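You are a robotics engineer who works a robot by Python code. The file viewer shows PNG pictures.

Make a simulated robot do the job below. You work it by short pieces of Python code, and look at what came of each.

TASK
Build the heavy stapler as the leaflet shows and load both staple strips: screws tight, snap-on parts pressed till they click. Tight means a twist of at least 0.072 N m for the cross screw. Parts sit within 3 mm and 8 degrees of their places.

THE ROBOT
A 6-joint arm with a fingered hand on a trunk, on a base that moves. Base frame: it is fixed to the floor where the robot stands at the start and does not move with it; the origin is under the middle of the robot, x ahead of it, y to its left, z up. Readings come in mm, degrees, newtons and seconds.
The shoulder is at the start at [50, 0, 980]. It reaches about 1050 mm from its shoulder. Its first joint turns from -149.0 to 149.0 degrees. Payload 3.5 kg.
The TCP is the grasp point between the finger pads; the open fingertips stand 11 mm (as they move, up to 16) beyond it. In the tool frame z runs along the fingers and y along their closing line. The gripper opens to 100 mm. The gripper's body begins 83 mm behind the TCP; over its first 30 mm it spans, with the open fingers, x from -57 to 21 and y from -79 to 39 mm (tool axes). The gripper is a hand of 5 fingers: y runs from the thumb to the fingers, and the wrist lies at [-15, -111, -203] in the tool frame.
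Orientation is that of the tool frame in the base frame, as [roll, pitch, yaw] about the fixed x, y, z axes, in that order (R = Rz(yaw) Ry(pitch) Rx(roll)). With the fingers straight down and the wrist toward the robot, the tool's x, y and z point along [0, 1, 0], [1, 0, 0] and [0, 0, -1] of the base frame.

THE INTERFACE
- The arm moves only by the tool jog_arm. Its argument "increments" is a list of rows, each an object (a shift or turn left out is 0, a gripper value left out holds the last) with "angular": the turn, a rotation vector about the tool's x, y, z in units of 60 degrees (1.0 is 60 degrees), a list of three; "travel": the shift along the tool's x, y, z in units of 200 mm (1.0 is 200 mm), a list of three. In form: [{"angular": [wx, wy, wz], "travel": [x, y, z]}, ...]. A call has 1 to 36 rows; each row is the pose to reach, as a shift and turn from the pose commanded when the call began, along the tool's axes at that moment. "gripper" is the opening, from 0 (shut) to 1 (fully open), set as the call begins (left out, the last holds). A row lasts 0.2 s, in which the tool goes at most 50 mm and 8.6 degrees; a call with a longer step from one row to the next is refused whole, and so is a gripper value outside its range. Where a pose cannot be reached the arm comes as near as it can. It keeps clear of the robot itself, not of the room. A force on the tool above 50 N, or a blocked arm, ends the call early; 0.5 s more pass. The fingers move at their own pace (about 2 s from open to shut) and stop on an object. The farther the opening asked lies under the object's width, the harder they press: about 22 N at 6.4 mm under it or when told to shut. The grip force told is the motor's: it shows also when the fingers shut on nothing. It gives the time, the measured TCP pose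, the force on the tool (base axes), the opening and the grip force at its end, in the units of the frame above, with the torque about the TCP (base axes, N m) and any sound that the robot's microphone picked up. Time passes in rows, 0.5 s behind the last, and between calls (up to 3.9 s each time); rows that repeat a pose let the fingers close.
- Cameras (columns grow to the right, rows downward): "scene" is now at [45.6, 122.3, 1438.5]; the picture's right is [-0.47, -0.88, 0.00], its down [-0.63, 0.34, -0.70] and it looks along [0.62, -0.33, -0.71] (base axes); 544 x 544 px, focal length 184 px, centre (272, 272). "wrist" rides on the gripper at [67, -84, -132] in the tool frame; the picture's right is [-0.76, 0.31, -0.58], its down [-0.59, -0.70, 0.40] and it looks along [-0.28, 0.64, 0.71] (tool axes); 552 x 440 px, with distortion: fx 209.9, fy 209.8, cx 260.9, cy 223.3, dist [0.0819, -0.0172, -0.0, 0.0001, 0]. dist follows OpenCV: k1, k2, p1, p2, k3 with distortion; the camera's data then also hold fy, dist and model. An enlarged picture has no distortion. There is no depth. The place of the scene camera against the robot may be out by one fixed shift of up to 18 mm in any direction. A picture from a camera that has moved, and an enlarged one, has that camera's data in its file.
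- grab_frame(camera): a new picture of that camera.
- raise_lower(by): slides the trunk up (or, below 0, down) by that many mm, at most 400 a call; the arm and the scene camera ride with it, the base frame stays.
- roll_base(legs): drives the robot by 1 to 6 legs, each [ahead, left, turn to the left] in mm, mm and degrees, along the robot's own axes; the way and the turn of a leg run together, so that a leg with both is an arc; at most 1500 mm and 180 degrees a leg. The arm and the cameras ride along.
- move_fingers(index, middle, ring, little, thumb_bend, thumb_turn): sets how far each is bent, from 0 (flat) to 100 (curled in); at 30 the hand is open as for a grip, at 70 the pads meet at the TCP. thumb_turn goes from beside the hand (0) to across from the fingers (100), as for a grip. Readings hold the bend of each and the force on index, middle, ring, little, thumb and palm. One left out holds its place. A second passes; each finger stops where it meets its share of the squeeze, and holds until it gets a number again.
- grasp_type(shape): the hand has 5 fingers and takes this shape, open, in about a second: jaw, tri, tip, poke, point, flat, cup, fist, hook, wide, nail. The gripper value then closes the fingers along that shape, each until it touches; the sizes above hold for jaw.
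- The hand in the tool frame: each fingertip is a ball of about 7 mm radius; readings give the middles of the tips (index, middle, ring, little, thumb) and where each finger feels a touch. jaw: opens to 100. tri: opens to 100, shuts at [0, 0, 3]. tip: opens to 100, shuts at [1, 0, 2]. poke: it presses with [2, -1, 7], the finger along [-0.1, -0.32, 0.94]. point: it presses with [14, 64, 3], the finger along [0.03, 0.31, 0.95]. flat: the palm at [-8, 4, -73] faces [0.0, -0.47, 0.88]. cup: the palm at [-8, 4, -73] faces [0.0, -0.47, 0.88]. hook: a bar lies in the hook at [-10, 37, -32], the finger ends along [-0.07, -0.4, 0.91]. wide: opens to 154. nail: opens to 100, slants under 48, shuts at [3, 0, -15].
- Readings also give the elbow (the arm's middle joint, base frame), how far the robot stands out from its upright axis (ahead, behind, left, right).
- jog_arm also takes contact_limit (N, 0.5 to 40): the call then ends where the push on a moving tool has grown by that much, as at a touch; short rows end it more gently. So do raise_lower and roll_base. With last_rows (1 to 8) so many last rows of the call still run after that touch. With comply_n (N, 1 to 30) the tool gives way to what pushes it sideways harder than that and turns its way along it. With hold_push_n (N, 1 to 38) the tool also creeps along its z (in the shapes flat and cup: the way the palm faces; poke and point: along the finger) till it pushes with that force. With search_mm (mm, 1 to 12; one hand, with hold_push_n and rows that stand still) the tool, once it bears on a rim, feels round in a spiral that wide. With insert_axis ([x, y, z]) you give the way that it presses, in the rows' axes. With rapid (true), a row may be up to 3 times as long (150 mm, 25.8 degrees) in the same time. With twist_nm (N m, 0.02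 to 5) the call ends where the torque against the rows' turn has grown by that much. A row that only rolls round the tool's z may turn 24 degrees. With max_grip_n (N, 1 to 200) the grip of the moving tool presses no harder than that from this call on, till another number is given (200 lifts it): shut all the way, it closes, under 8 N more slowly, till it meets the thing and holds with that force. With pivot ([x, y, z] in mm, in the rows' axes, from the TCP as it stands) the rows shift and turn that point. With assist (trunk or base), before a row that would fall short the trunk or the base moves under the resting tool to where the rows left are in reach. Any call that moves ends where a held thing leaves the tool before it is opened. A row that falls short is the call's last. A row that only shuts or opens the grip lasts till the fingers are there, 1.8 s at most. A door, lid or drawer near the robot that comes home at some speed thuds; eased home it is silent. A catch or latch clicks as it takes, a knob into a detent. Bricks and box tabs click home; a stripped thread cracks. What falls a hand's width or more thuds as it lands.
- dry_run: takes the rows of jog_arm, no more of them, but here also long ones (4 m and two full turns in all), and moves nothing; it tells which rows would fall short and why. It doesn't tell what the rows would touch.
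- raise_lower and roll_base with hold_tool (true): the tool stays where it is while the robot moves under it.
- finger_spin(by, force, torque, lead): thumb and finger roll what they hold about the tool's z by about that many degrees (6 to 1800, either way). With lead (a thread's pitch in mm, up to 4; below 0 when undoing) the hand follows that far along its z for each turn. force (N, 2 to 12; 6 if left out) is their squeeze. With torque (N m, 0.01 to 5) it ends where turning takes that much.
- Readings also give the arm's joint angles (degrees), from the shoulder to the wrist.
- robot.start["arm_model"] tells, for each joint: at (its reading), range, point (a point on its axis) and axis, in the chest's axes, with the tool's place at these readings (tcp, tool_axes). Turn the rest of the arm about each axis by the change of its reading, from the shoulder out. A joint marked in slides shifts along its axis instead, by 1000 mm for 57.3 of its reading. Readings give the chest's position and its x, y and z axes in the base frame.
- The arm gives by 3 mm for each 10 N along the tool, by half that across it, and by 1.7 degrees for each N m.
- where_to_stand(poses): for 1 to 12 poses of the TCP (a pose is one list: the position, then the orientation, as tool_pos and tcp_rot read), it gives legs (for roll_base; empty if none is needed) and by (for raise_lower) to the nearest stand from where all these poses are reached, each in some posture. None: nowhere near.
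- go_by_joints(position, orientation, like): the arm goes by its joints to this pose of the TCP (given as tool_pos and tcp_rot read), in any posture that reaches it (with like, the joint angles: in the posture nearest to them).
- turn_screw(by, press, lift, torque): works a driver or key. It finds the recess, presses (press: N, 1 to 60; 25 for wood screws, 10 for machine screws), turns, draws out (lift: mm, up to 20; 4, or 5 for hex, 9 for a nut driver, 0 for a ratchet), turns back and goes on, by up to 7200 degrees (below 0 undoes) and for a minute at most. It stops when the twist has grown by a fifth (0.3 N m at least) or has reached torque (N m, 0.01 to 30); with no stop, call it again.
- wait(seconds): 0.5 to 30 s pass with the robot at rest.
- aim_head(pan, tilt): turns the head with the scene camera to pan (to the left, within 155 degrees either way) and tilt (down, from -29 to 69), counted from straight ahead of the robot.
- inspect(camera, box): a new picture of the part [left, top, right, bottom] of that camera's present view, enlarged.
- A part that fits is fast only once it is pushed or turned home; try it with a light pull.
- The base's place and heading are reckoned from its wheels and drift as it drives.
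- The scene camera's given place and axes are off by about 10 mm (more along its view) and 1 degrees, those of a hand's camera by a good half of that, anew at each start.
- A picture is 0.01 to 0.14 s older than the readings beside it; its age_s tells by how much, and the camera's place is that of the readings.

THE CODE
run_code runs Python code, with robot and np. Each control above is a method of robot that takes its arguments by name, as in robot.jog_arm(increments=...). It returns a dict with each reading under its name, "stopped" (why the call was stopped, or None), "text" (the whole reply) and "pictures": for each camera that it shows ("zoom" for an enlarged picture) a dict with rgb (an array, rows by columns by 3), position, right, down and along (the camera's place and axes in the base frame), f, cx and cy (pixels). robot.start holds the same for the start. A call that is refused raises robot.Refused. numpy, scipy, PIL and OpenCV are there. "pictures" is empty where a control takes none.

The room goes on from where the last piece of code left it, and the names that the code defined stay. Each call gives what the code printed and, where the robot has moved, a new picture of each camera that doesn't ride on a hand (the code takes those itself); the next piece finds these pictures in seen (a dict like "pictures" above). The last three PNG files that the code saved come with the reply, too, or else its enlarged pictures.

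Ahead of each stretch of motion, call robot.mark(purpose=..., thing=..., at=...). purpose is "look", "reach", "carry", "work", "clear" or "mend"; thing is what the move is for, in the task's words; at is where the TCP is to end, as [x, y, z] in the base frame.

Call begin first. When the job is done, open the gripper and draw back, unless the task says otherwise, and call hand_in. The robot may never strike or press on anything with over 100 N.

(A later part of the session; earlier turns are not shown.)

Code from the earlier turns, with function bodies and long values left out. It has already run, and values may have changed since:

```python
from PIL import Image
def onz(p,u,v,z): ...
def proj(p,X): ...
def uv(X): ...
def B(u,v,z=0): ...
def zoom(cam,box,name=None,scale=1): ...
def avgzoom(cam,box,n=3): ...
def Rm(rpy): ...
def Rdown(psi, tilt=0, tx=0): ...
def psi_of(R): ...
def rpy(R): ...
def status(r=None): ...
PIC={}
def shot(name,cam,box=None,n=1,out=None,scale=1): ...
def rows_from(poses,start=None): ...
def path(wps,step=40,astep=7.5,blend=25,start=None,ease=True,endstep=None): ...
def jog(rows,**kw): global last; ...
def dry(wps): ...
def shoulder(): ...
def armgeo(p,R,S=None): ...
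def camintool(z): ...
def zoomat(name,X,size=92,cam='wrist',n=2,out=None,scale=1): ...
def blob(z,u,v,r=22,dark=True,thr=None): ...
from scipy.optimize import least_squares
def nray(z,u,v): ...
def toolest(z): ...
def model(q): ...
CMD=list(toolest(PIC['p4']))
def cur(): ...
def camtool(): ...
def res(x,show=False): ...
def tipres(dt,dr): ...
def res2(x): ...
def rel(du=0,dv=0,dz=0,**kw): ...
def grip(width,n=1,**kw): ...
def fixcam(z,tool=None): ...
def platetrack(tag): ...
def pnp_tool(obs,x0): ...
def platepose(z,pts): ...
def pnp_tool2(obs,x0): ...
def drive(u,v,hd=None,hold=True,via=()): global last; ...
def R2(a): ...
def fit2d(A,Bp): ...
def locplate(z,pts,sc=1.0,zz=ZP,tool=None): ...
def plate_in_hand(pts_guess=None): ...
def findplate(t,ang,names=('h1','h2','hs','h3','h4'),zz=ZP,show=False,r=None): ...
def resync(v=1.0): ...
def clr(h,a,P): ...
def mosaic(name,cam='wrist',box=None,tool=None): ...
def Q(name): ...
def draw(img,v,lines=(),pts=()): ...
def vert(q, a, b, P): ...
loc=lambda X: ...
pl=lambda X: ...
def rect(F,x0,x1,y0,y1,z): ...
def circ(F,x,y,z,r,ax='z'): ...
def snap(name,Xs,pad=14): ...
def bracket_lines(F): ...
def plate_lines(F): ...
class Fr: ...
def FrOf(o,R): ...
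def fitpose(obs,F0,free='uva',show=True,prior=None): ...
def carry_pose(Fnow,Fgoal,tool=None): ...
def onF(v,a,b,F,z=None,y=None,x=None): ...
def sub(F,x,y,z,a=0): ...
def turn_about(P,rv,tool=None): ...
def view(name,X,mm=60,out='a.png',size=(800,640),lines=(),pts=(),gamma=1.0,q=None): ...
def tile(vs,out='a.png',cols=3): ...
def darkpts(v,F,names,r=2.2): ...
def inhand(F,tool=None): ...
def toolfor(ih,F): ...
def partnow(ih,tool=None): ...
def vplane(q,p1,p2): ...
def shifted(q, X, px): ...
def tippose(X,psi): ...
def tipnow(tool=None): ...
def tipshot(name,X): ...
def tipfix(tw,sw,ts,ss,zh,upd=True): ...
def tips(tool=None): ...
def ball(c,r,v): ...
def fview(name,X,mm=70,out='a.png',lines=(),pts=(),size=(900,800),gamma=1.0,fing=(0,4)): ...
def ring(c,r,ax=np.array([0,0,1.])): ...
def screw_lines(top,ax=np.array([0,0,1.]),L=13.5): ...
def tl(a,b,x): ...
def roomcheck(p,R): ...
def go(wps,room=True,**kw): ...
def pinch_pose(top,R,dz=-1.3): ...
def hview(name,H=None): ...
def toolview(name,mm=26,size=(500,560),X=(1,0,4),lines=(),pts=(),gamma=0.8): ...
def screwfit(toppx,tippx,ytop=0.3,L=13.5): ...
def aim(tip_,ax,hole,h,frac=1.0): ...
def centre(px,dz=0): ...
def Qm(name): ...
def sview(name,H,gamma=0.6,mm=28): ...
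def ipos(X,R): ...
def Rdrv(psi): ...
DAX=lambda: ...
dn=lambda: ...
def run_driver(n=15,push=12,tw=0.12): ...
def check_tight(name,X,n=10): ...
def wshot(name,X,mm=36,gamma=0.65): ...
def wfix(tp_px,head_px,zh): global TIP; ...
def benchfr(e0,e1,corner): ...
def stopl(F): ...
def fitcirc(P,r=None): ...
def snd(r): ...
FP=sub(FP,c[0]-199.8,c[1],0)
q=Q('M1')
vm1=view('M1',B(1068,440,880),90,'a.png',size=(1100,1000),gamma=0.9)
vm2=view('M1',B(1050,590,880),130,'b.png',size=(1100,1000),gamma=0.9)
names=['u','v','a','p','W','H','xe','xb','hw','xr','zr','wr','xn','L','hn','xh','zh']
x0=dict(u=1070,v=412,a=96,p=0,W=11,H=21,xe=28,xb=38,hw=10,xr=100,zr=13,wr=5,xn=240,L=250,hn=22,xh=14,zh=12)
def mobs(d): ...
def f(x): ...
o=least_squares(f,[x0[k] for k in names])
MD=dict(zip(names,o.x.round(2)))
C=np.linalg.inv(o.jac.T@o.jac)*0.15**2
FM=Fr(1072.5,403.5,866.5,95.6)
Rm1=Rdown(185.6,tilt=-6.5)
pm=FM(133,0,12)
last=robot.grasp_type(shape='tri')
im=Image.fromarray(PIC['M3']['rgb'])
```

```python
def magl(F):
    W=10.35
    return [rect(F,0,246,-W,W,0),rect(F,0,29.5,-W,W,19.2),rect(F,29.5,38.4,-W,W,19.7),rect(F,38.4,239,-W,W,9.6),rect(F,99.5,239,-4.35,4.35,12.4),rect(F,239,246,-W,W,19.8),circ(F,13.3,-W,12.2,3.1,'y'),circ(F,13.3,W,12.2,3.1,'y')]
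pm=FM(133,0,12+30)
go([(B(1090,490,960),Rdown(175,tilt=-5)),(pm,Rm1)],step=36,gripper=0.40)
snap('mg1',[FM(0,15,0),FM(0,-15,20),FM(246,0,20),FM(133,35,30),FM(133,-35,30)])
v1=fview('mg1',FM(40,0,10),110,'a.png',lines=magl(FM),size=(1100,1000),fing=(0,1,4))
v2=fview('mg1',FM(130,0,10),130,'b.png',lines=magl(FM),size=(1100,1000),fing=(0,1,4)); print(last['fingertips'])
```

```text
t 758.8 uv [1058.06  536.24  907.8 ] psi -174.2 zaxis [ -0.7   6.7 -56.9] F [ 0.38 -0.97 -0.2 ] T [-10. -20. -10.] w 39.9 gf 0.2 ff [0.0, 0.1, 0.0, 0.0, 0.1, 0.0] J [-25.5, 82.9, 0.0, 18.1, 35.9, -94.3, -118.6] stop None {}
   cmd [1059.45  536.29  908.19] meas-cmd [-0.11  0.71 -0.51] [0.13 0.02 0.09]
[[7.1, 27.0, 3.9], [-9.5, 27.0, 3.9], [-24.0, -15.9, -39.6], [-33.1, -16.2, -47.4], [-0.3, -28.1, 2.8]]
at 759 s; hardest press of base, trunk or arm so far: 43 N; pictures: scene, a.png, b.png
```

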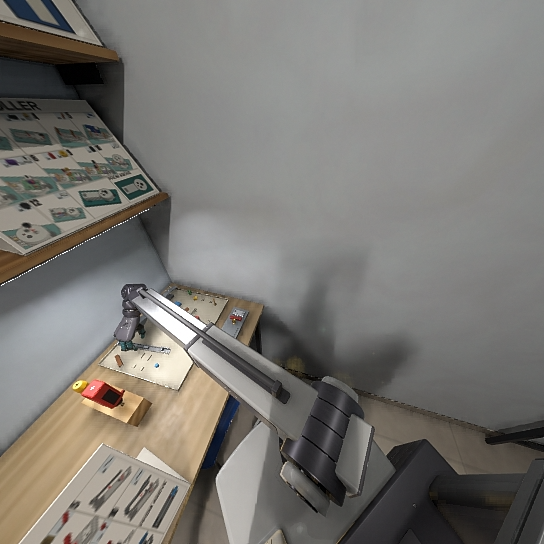

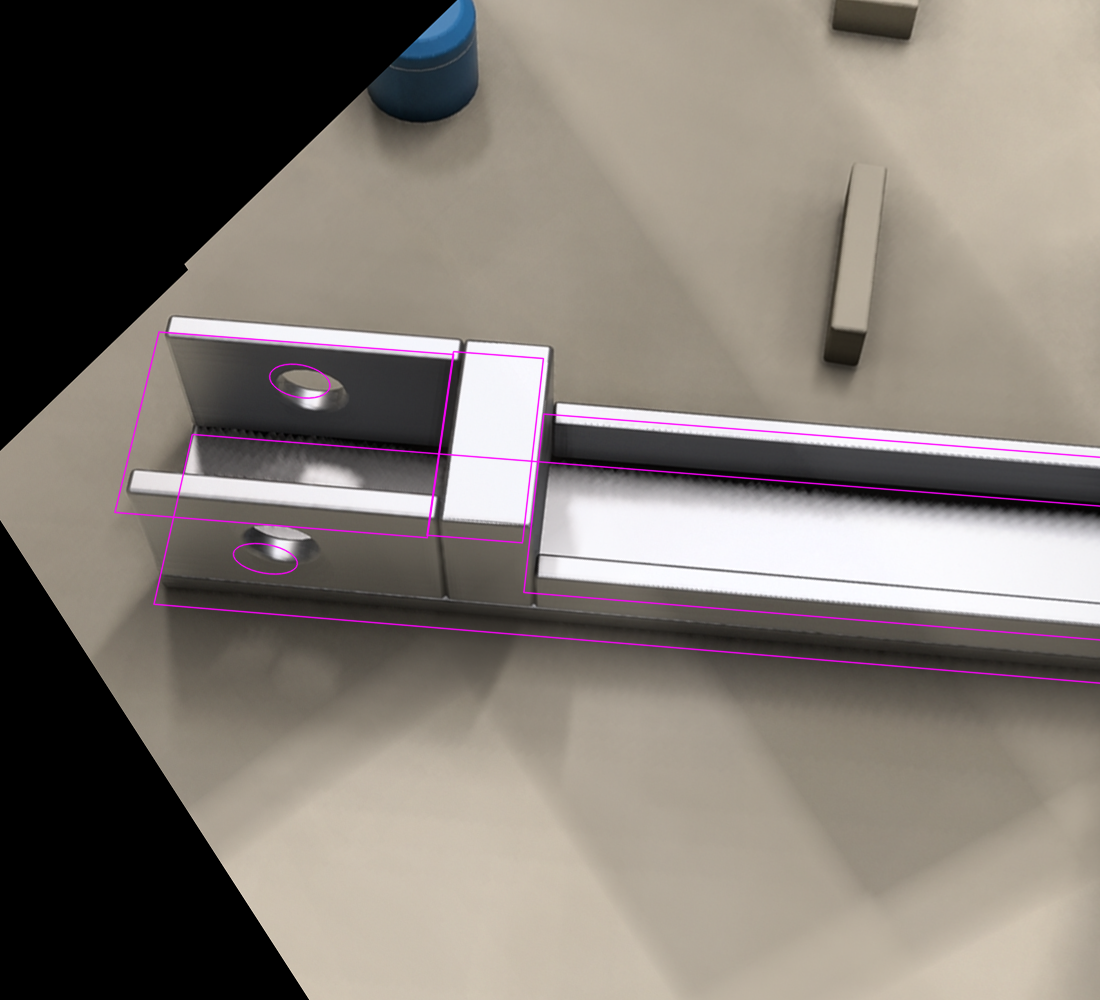

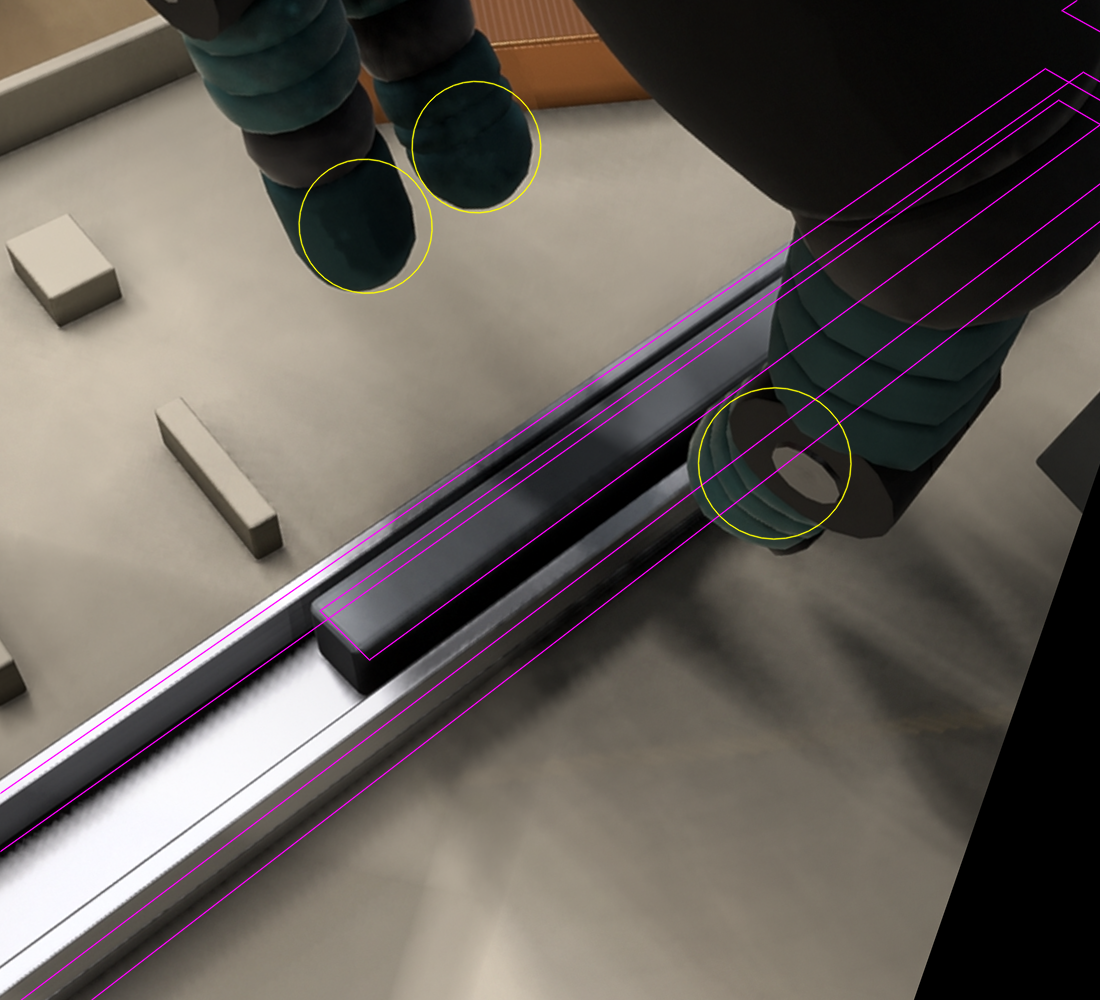

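```python
def mobs2(d):
    W=d['W']
    return [(v1,(0,W,d['H']),(170,316)),(v1,(0,-W,d['H']),(126,492)),(v1,(0,-W,0),(166,588)),(v1,(d['xe'],-W,d['H']),(438,518)),(v1,(d['xe'],W,d['H']),(464,339)),
      (v1,(d['xb'],W,d['H']+.5),(553,346)),(v1,(d['xb'],-W,d['H']+.5),(531,527)),(v1,(d['xb'],-W,d['hw']),(535,578)),(v1,(d['xb'],W,d['hw']),(555,402)),(v1,(d['xh'],-W,d['zh']),(280,545)),(v1,(d['xh'],W-2.4,d['zh']),(310,387)),
      (v2,(d['xr'],d['wr'],d['zr']),(309,603)),(v2,(d['xr'],-d['wr'],d['zr']),(360,654))]
def f2(x):
    d=dict(zip(names,x)); r=f(x[:len(names)]); F=Fr(*x[-4:])
    for v_,P,px in mobs2(d):
        X=F(*P); r+=list((proj(v_,X)[0]-px)*np.linalg.norm(X-v_['position'])/v_['f'])
    r.append((x[-2]-866.5)*0.15); r.append(x[3]*1.0)
    return r
o=least_squares(f2,[MD[k] for k in names]+[1071,404,866.5,95.6]); MD=dict(zip(names,o.x.round(2))); print({k:float(x) for k,x in MD.items()},o.x[-4:]); print(np.linalg.norm(o.fun[:-2].reshape(-1,2),axis=1).round(2))
FM=Fr(*o.x[-4:]); print(onF(v2,783,251,FM,z=9.6),onF(v2,690,483,FM,z=9.6),onF(v1,1095,444,FM,z=9.6),onF(v1,1095,626,FM,z=9.6))
```

```text
{'u': 1071.67, 'v': 404.88, 'a': 95.43, 'p': -0.13, 'W': 10.29, 'H': 19.23, 'xe': 29.46, 'xb': 38.42, 'hw': 9.48, 'xr': 98.63, 'zr': 12.37, 'wr': 4.37, 'xn': 235.87, 'L': 242.62, 'hn': 19.71, 'xh': 13.58, 'zh': 11.93} [1070.34  404.04  866.33   95.3 ]
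[0.27 0.37 0.01 0.32 0.14 0.19 0.41 0.22 0.28 0.03 0.17 0.25 0.09 0.09
 0.3  0.31 0.28 0.08 0.21 0.2  0.13 0.1  0.42 0.18 0.45 0.15 0.22 0.14
 0.23 0.13 0.15 0.16 0.22 0.19 0.19 0.11 0.22 0.15]
[181.11   9.27   9.6 ] [143.69 -10.42   9.6 ] [94.02 10.41  9.6 ] [ 92.92 -10.42   9.6 ]
at 759 s; hardest press of base, trunk or arm so far: 43 N; pictures: none, as the robot has not moved
```

```python
Rm1=Rdown(185.3,tilt=-4); pm=FM(131,0,7.5)-Rm1@np.array([0,-0.3,3.0])
go([(pm+[0,0,12],Rm1),(pm+[0,0,5],Rm1)],step=12,blend=4,gripper=0.33,quiet=True)
go([(pm,Rm1)],step=2,contact_limit=2.0); print(last['fingertips'],last['touch'])
snap('mg2',[FM(0,15,0),FM(0,-15,20),FM(160,0,20),FM(133,35,30),FM(133,-35,30)])
v2=fview('mg2',FM(125,0,8),80,'b.png',lines=magl(FM),size=(1100,1000),fing=(0,1,4))
```

```text
t 761.0 uv [1056.67  532.49  877.3 ] psi -174.6 zaxis [ -0.3   4.  -57.2] F [-0.09  0.44  1.5 ] T [ 6. -8. 40.] w 33.4 gf 0.0 ff [0.0, 0.0, 0.1, 0.0, 0.7, 0.0] J [-25.7, 80.8, 0.0, 18.6, 34.9, -94.1, -117.7] stop None {}
   cmd [1057.81  534.01  877.02] meas-cmd [-0.52 -0.82  0.67] [-0.03 -0.06  0.06]
[[8.4, 24.6, 5.2], [-9.2, 24.4, 4.1], [-24.0, -18.0, -40.7], [-33.0, -15.8, -48.9], [0.2, -23.4, 2.3]] [None, None, None, None, [2.8, -27.1, 11.4]]
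at 761 s; hardest press of base, trunk or arm so far: 43 N; pictures: scene, b.png
```

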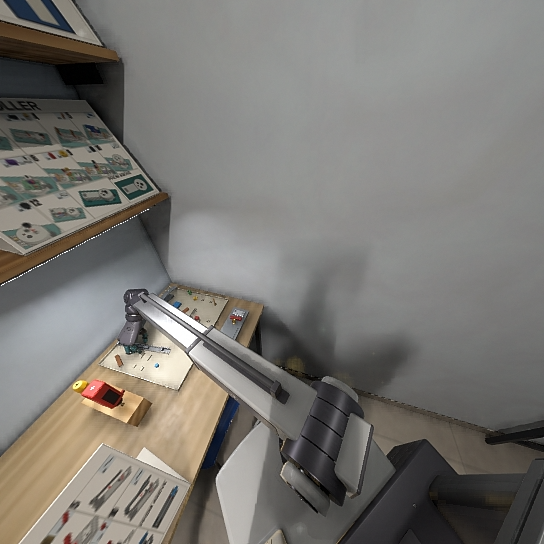

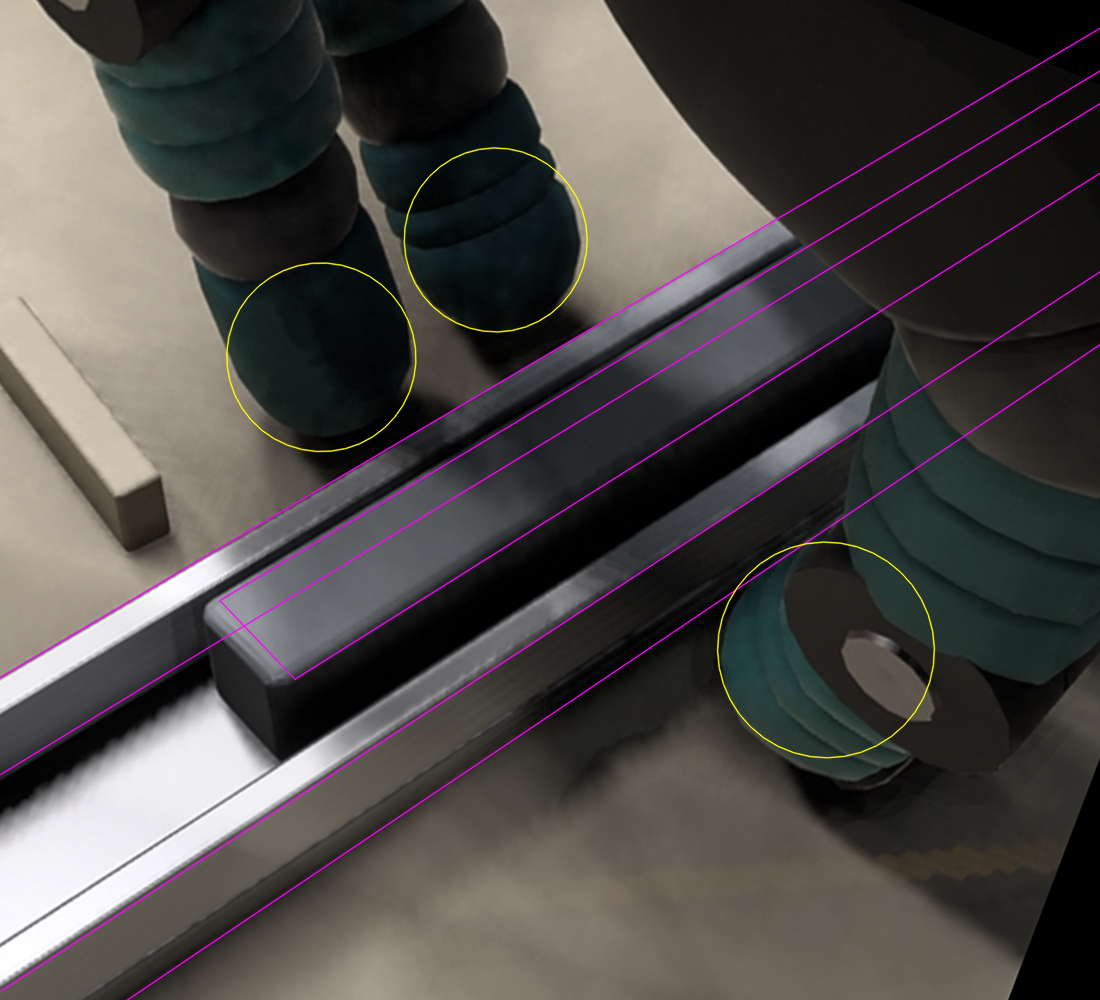

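```python
go([(CMD[0]+[0,0,0.7],CMD[1])],hold=4,gripper=0.0,max_grip_n=16); print(last['fingertips'],last['touch'])
snap('mg3',[FM(0,15,0),FM(0,-15,20),FM(160,0,20),FM(133,35,30),FM(133,-35,30)])
v1=fview('mg3',FM(40,0,10),110,'a.png',lines=magl(FM),size=(1100,1000),fing=(0,1,4))
v2=fview('mg3',FM(125,0,8),80,'b.png',lines=magl(FM),size=(1100,1000),fing=(0,1,4))
```

```text
t 763.1 uv [1056.52  533.01  877.3 ] psi -174.6 zaxis [ -0.3   4.  -57.2] F [-1.17  0.86  0.9 ] T [ 24.  18. -20.] w 12.9 gf 16.0 ff [8.5, 8.1, 0.1, 0.0, 16.6, 0.1] J [-25.7, 80.8, 0.0, 18.7, 34.9, -94.1, -117.7] stop None {}
   cmd [1057.69  534.01  877.64] meas-cmd [-0.48 -0.01 -0.31] [-0.01 -0.03  0.03]
[[7.3, 12.8, 4.3], [-7.5, 12.2, 3.7], [-22.9, -19.9, -52.2], [-31.0, -17.4, -61.1], [-0.5, -17.4, 3.3]] [[8.1, 8.9, 4.1], [-7.7, 9.4, 3.3], None, None, [0.1, -11.7, 2.4]]
at 763 s; hardest press of base, trunk or arm so far: 43 N; pictures: scene, a.png, b.png
```

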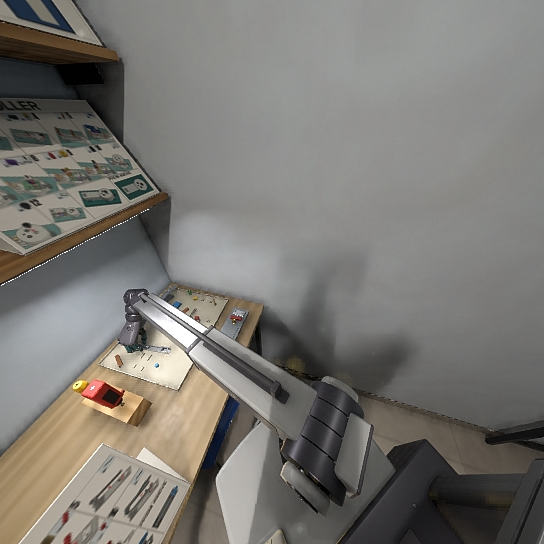

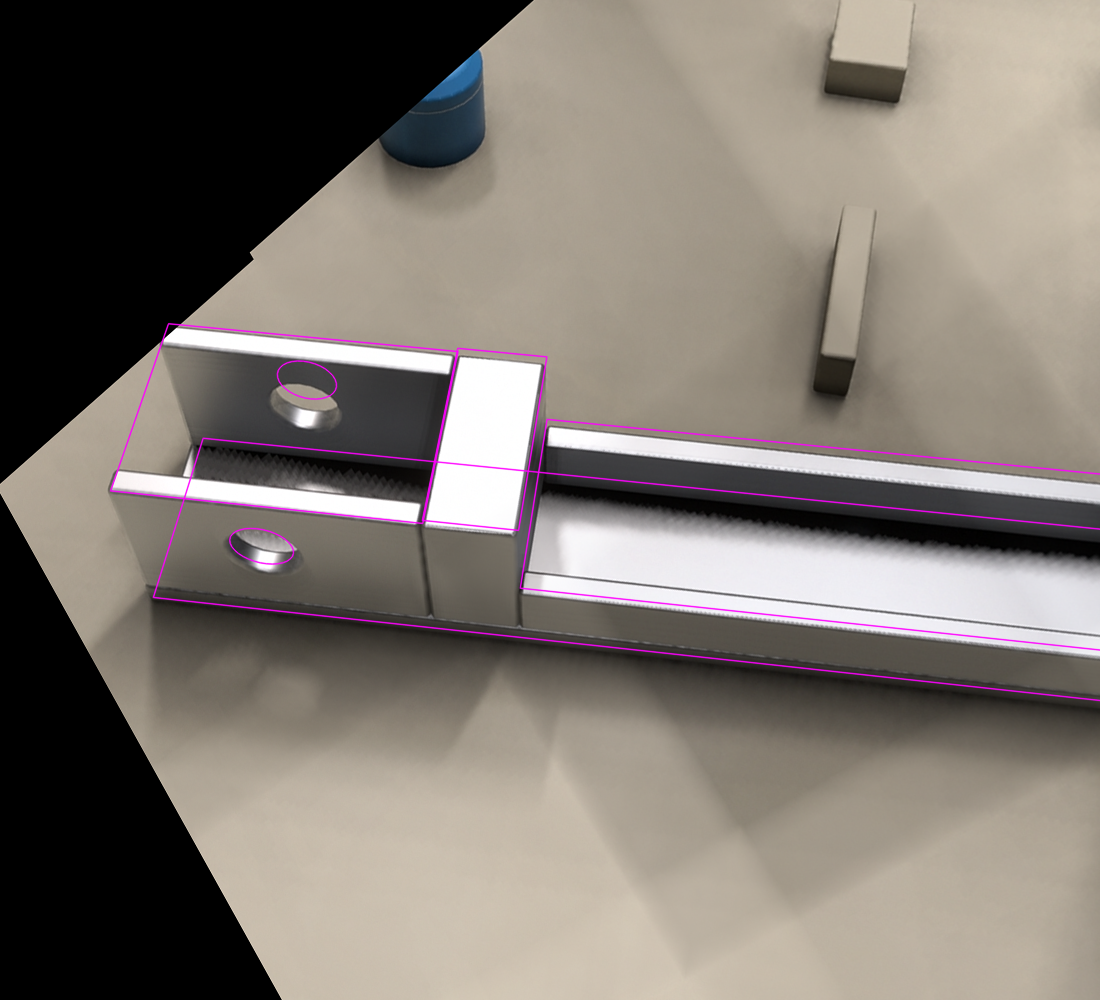

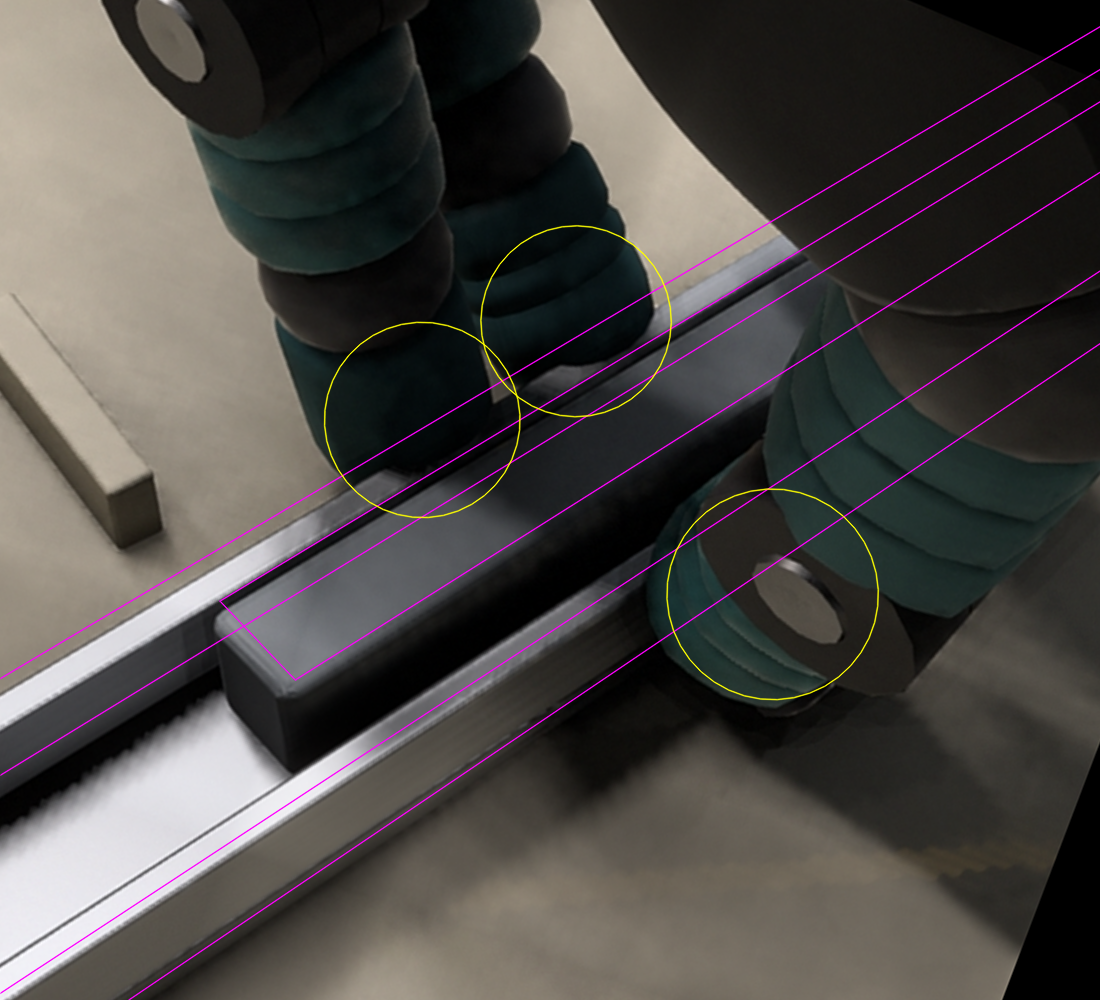

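```python
W=10.3
def magl(F):
    W=10.3
    return [rect(F,0,242.7,-W,W,0),rect(F,0,29.5,-W,W,19.2),rect(F,29.5,38.4,-W,W,19.7),rect(F,38.4,236,-W,W,9.5),rect(F,98.6,236,-4.35,4.35,12.4),rect(F,236,242.7,-W,W,19.7),circ(F,13.6,-W,12,3.1,'y'),circ(F,13.6,W,12,3.1,'y')]
FM=fitpose([(v1,(0,-W,19.2),(109,490)),(v1,(29.5,-W,19.2),(421,524)),(v1,(29.5,W,19.2),(456,355)),(v1,(38.4,W,19.7),(545,364)),(v1,(38.4,-W,19.7),(516,534)),(v1,(38.4,-W,9.5),(521,591)),(v1,(38.4,W,9.5),(547,427)),(v1,(13.6,-W,12),(264,553)),
   (v2,(98.6,4.35,12.4),(214,620)),(v2,(98.6,-4.35,12.4),(289,699))],FM,'uvaz',prior={'z':0.5})
IHm=inhand(FM); print(IHm[0].round(2))
Fg=sub(FP,15.8,0,52); pg,Rg=toolfor(IHm,Fg); print(uv(pg),psi_of(Rg))
robot.mark(purpose='carry',thing='magazine',at=[float(x) for x in pg-[0,0,32]])
p0=CMD[0].copy()
go([(p0+B(0,-3,22),CMD[1]),(p0+B(15,-50,70),Rdown(180,tilt=-4)),(B(1140,380,968),Rdown(140,tilt=-4))],step=32,astep=6,blend=18)
print(last['fingertips'])
Fn=partnow(IHm); snap('mg4',[Fn(0,15,0),Fn(0,-15,20),Fn(160,0,20),Fn(133,35,30),Fn(133,-35,30)])
v1=fview('mg4',Fn(60,0,10),160,'a.png',lines=magl(Fn),size=(1100,1000),fing=(0,1,4))
```

```text
Fr(1070.27,403.91,865.90,94.84,p=0.00,r=0.00) res [0.24 0.26 0.18 0.24 0.04 0.32 0.26 0.29 0.09 0.01]
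[131.2   -0.45   2.63]
[1220.82  188.84  941.45] 89.0784849261246
t 765.9 uv [1139.26  379.1   967.6 ] psi 140.0 zaxis [  2.4   3.  -57.2] F [ 0.89  0.32 -2.2 ] T [-6.  8. 30.] w 12.4 gf 16.0 ff [8.3, 7.4, 0.0, 0.1, 15.7, 0.1] J [-13.1, 86.3, 0.0, 7.3, 36.9, -79.3, -88.1] stop None {}
   cmd [1140.  380.  968.] meas-cmd [ 0.59 -0.27  0.01] [-0.13  0.21 -0.1 ]
[[7.3, 12.8, 4.3], [-7.5, 12.2, 3.7], [-22.7, -20.0, -55.3], [-31.6, -17.3, -63.5], [-0.5, -17.4, 3.3]]
at 766 s; hardest press of base, trunk or arm so far: 43 N; pictures: scene, a.png
```

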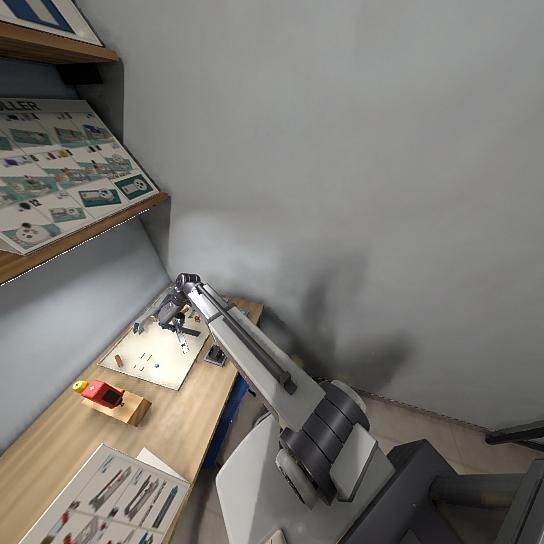

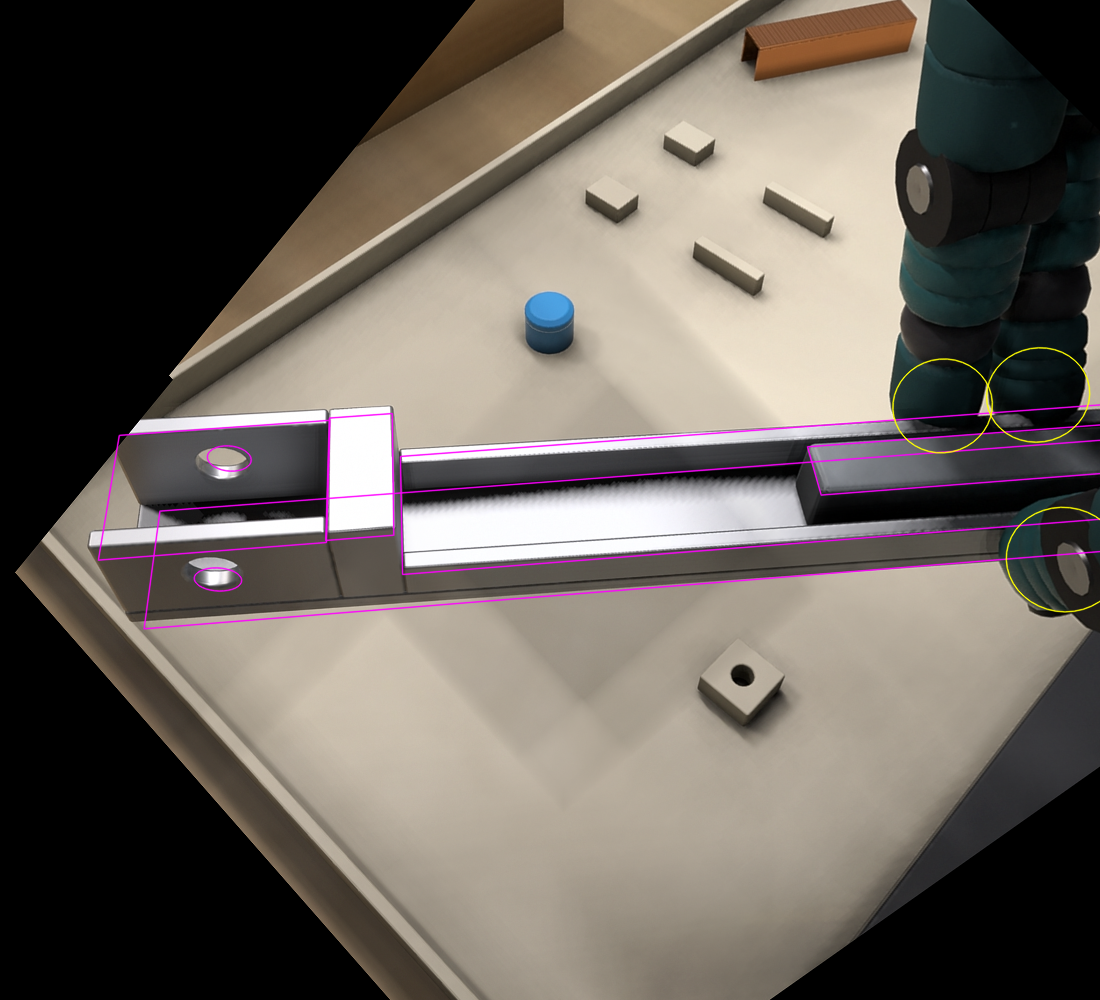

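```python
drive(778,-246,44.6,hold=True)
Fg=sub(FP,15.8,0,52); pg,Rg=toolfor(IHm,Fg); print(armgeo(pg,Rg))
go([(pg+B(-15,50,25),Rdown(96,tilt=-4)),(pg,Rg)],step=34,astep=6.5,blend=22)
def brl(F):
    return [rect(F,11.9,45.6,15.7,18.6,46.3),rect(F,11.9,45.6,-18.6,-15.7,46.3),rect(F,56,63.5,11.8,15,24.7),rect(F,56,63.5,-15,-11.8,24.7),circ(F,29.3,-18.6,32.6,3.1,'y'),circ(F,29.3,15.7,32.6,3.1,'y'),rect(F,12.3,14.7,-10,10,28),rect(F,6.5,67.1,-36.3,36.3,2)]
Fn=partnow(IHm); snap('mg5',[Fn(0,15,0),Fn(0,-15,20),Fn(160,0,20),Fn(133,35,30),Fn(133,-35,30),FP(0,-45,0),FP(0,45,0),FP(200,-45,0)])
G=(0,255,0)
v1=fview('mg5',FP(45,0,40),110,'a.png',lines=magl(Fn)+[(L,G) for L in brl(FP)],size=(1200,1100),fing=(0,1,4))
v2=fview('mg5',FP(140,0,40),170,'b.png',lines=magl(Fn)+[(L,G) for L in plate_lines(FP)],size=(1100,1000),fing=(0,1,4))
```

```text
t 768.5 uv [1141.24  380.64  968.5 ] psi 139.8 zaxis [  2.4   2.8 -57.2] F [-0.27 -0.46 -2.1 ] T [-28.   4.   0.] w 12.4 gf 16.2 ff [8.0, 8.4, 0.1, 0.1, 16.4, 0.0] J [-6.8, 86.6, 0.0, 10.7, 37.3, -83.4, -93.0] stop None {}
   base [ 780.39 -246.27] 44.4
{'W': array([1219.88,   77.92, 1145.05]), 'L': 501, 'elev': -7, 'bend': 60}
t 770.2 uv [1186.84  283.48  969.  ] psi 109.5 zaxis [  3.8   1.6 -57.2] F [-0.11 -0.34 -0.6 ] T [  2.  14. -10.] w 2.6 gf 0.1 ff [0.1, 0.0, 0.0, 0.0, 0.1, 0.1] J [1.4, 85.9, 0.0, 5.0, 34.7, -69.4, -75.3] stop stopped in row 7: the held thing left the tool; the commanded pose is now the measured one {}
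   cmd [1187.46  282.73  967.8 ] meas-cmd [0. 0. 0.] [0. 0. 0.]
at 770 s; hardest press of base, trunk or arm so far: 43 N; pictures: scene, a.png, b.png
```

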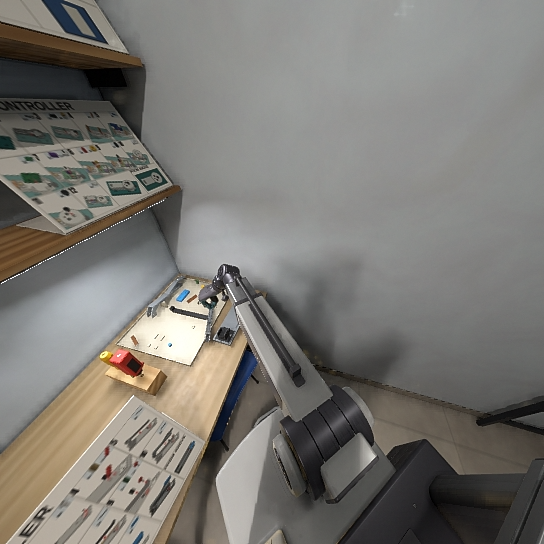

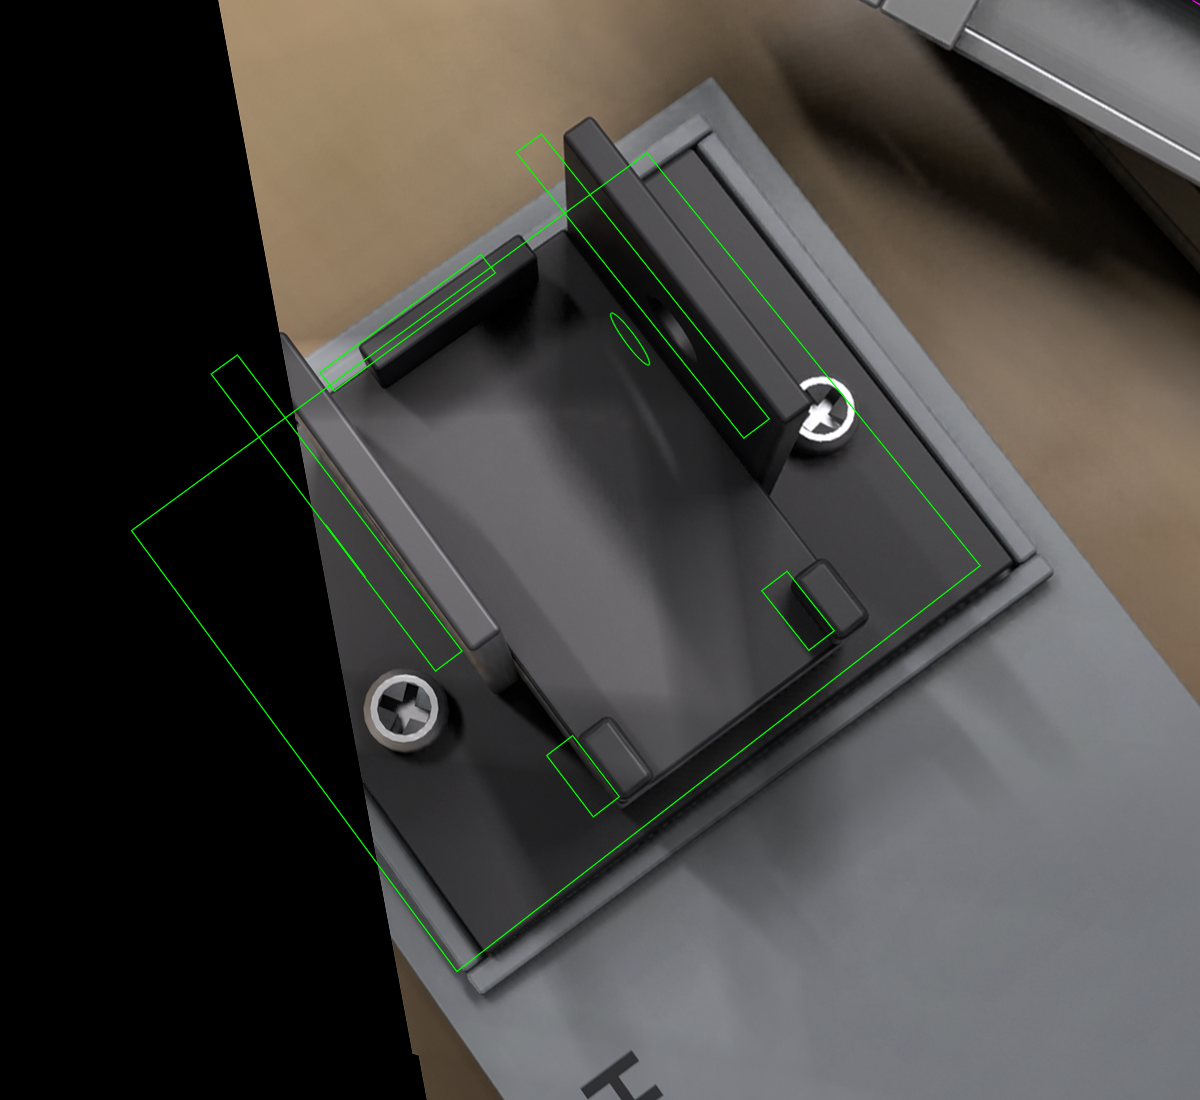

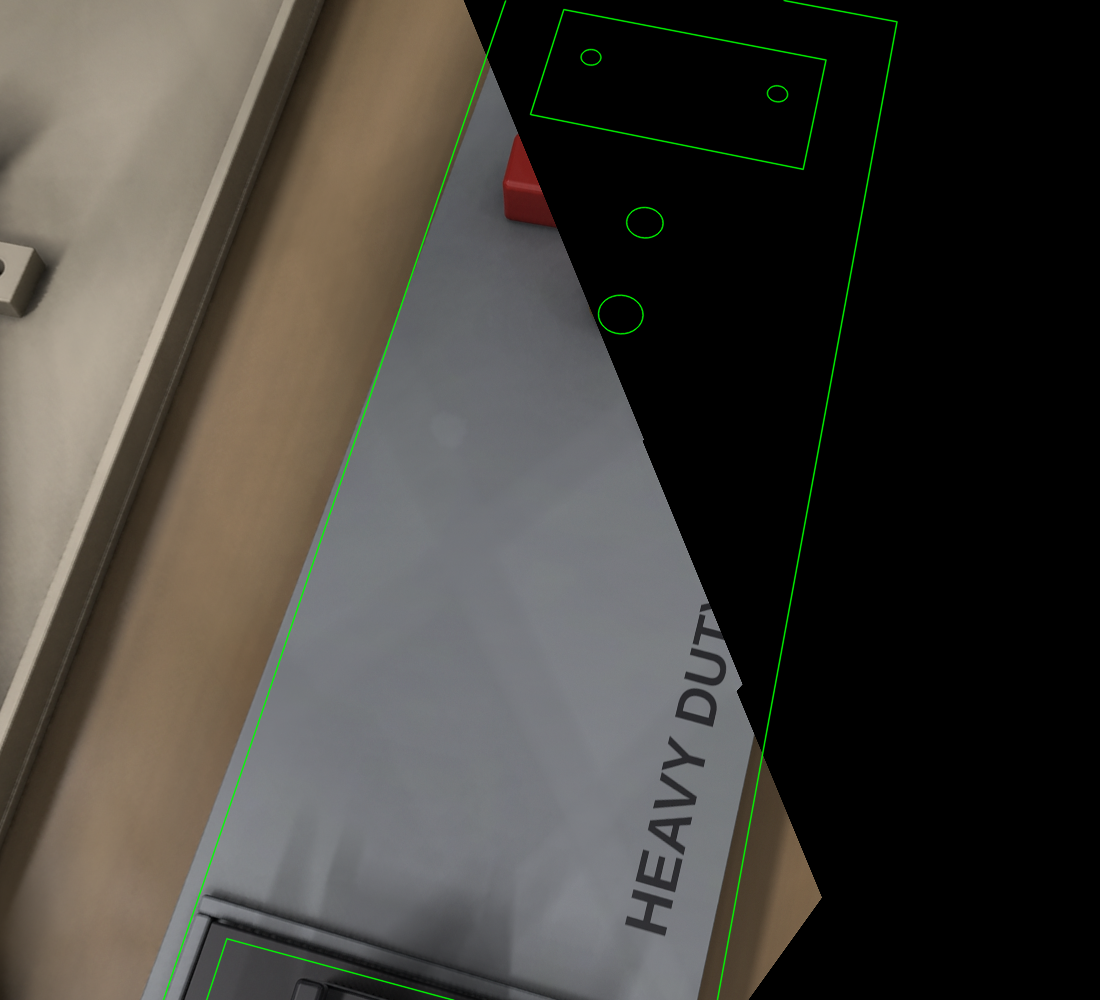

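```python
print(last['text'])
zs=zoomat('mg6',B(1170,300,880),size=90,cam='scene',out='a.png',scale=2)
mosaic('M4',box=[40,0,460,440]); im=Image.fromarray(PIC['M4']['rgb']); im.thumbnail((1500,1500)); im.save('b.png')
```

```text
time_s: 770.2
tool_pos: [1111.1, -504.4, 969.0]
tcp_rot: [179.7, 4.1, 161.6]
ft_force: [-0.3, -0.2, -0.6]
wrist_torque: [0.01, 0.01, -0.01]
grip_width: 2.6
gripper_force: 0.1
shape: tri
bend: [72.0, 71.0, 93.0, 96.0, 70.0, 100.0]
finger forces: [0.1, 0.0, 0.0, 0.0, 0.1, 0.1]
fingertips: [[7.6, 3.3, 0.8], [-9.0, 5.8, 3.9], [-24.2, -16.1, -40.8], [-32.9, -15.9, -48.9], [0.2, -6.9, 2.5]]
joint angles: [1.4, 85.9, 0.0, 5.0, 34.7, -69.4, -75.3]
elbow: [976.0, -621.5, 1176.4]
joints allow a turn about the tool's z of: [200.0, -90.0]
trunk travel left (down, up): [-706.0, 4.0]
robot x, y, heading: [465.3, -673.4, 6.5]
stands out: [722.0, 335.0, 310.0, 310.0]
chest position: [463.6, -671.8, 1209.9]
chest axes: [[0.9931, 0.1174, 0.0005], [-0.1174, 0.9931, -0.0008], [-0.0006, 0.0007, 1.0]]
head pan, tilt: [-30.1, 42.0]
hardest press of base, trunk or arm so far: 43 N
stopped in row 7: the held thing left the tool; the commanded pose is now the measured one
at 770 s; hardest press of base, trunk or arm so far: 43 N; pictures: a.png, b.png
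```

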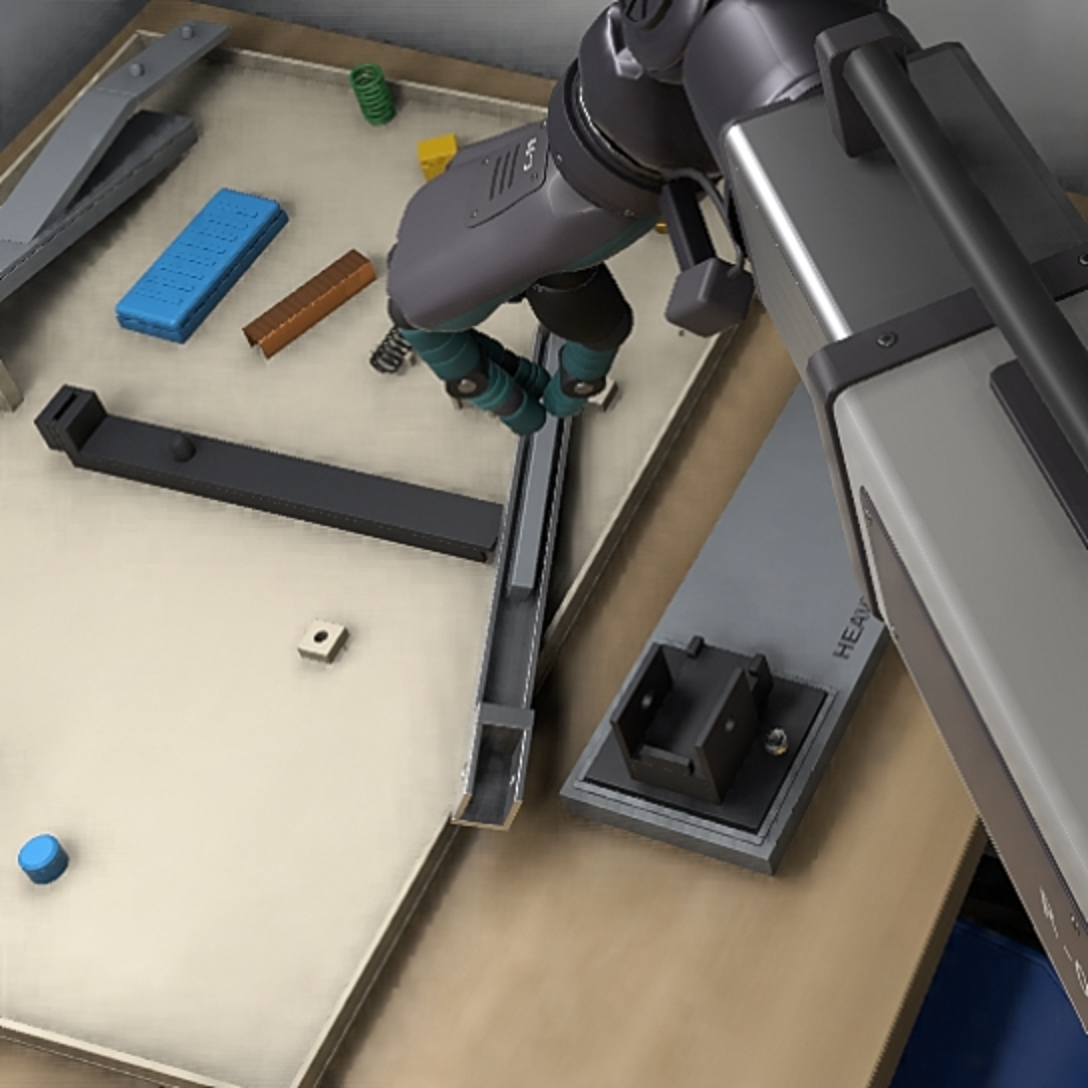

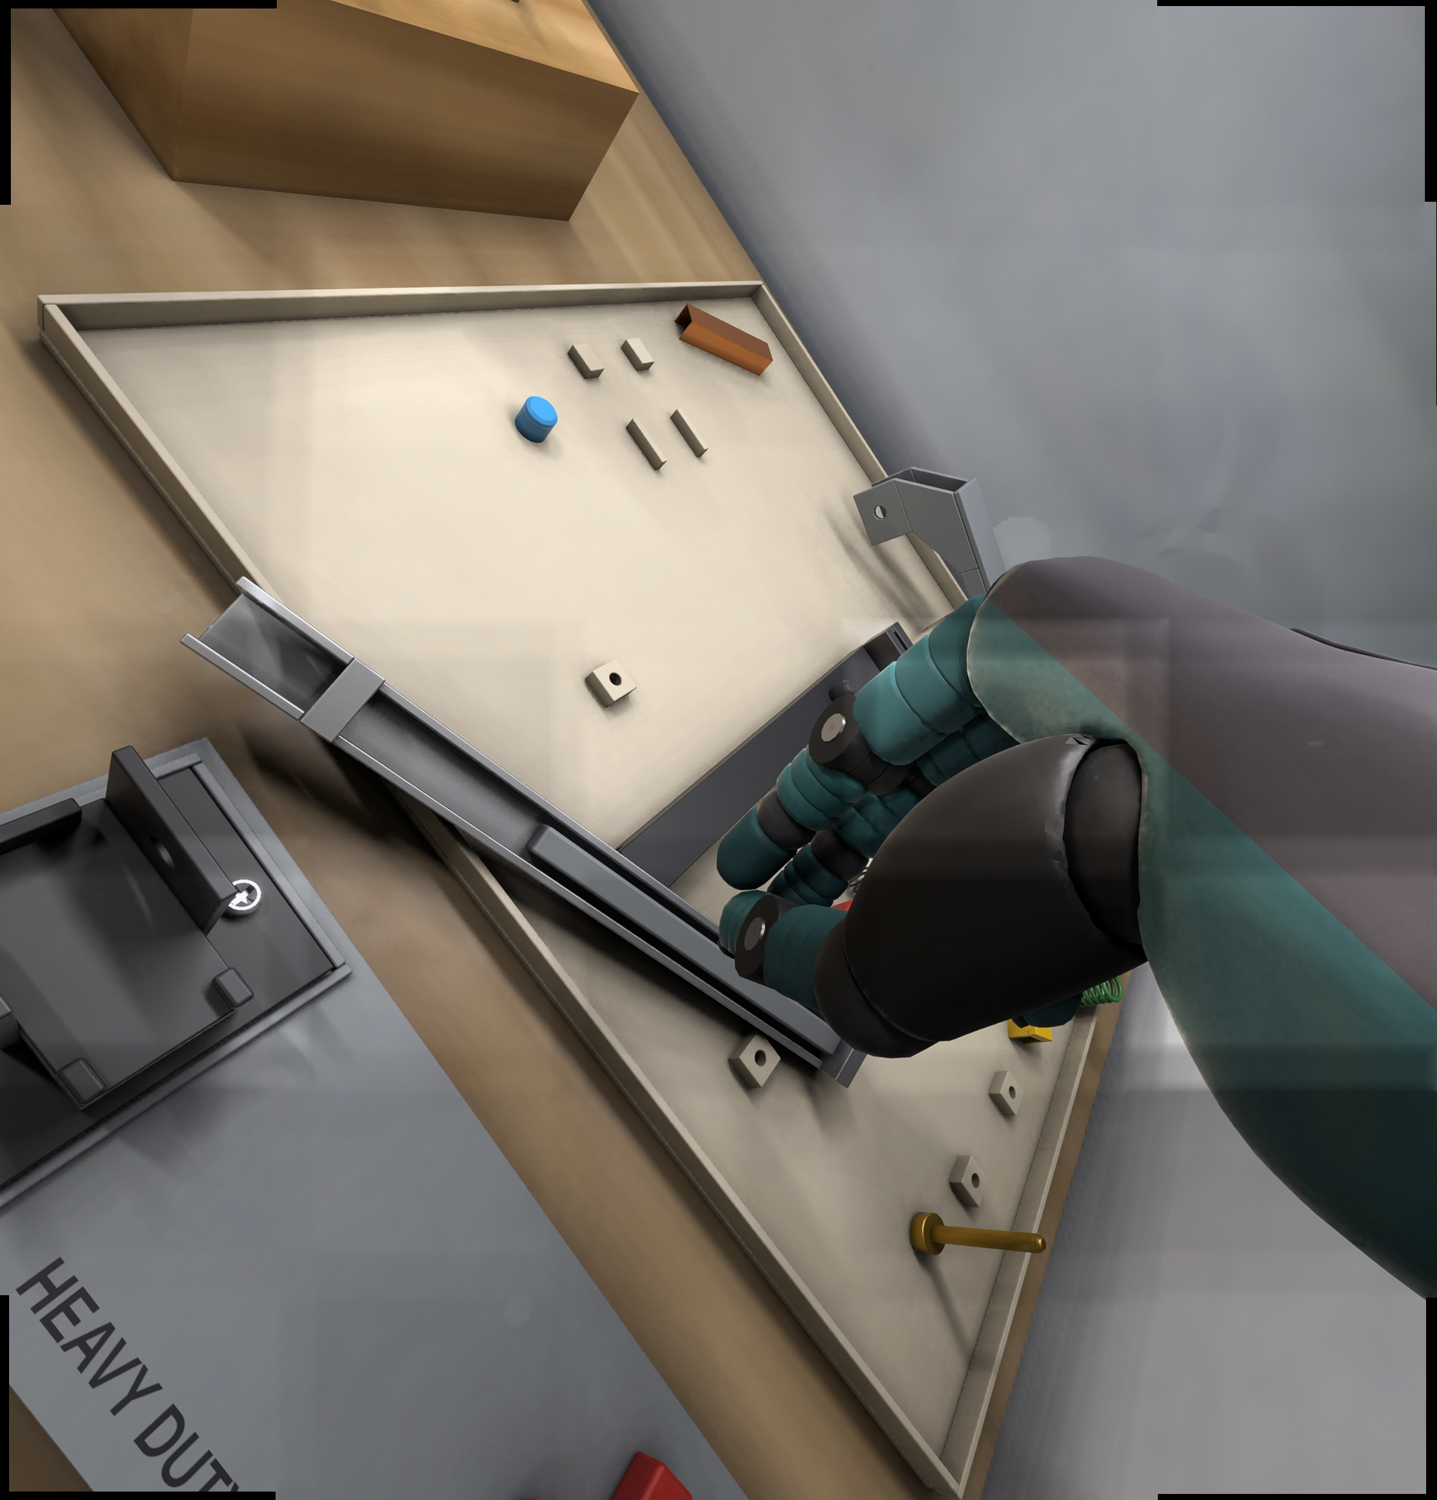

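```python
FM=Fr(1065,245,885,24,4)
v1=view('M4',B(1095,262,890),100,'a.png',size=(1100,1000),gamma=0.8)
v2=view('M4',B(1185,305,880),120,'b.png',size=(1100,1000),gamma=0.7)
v3=view('M4',B(1255,335,875),100,'c.png',size=(1100,1000),gamma=0.7); print(uv(v1['position']))
```

```text
[1142.22  171.32 1095.13]
at 770 s; hardest press of base, trunk or arm so far: 43 N; pictures: a.png, b.png, c.png
```

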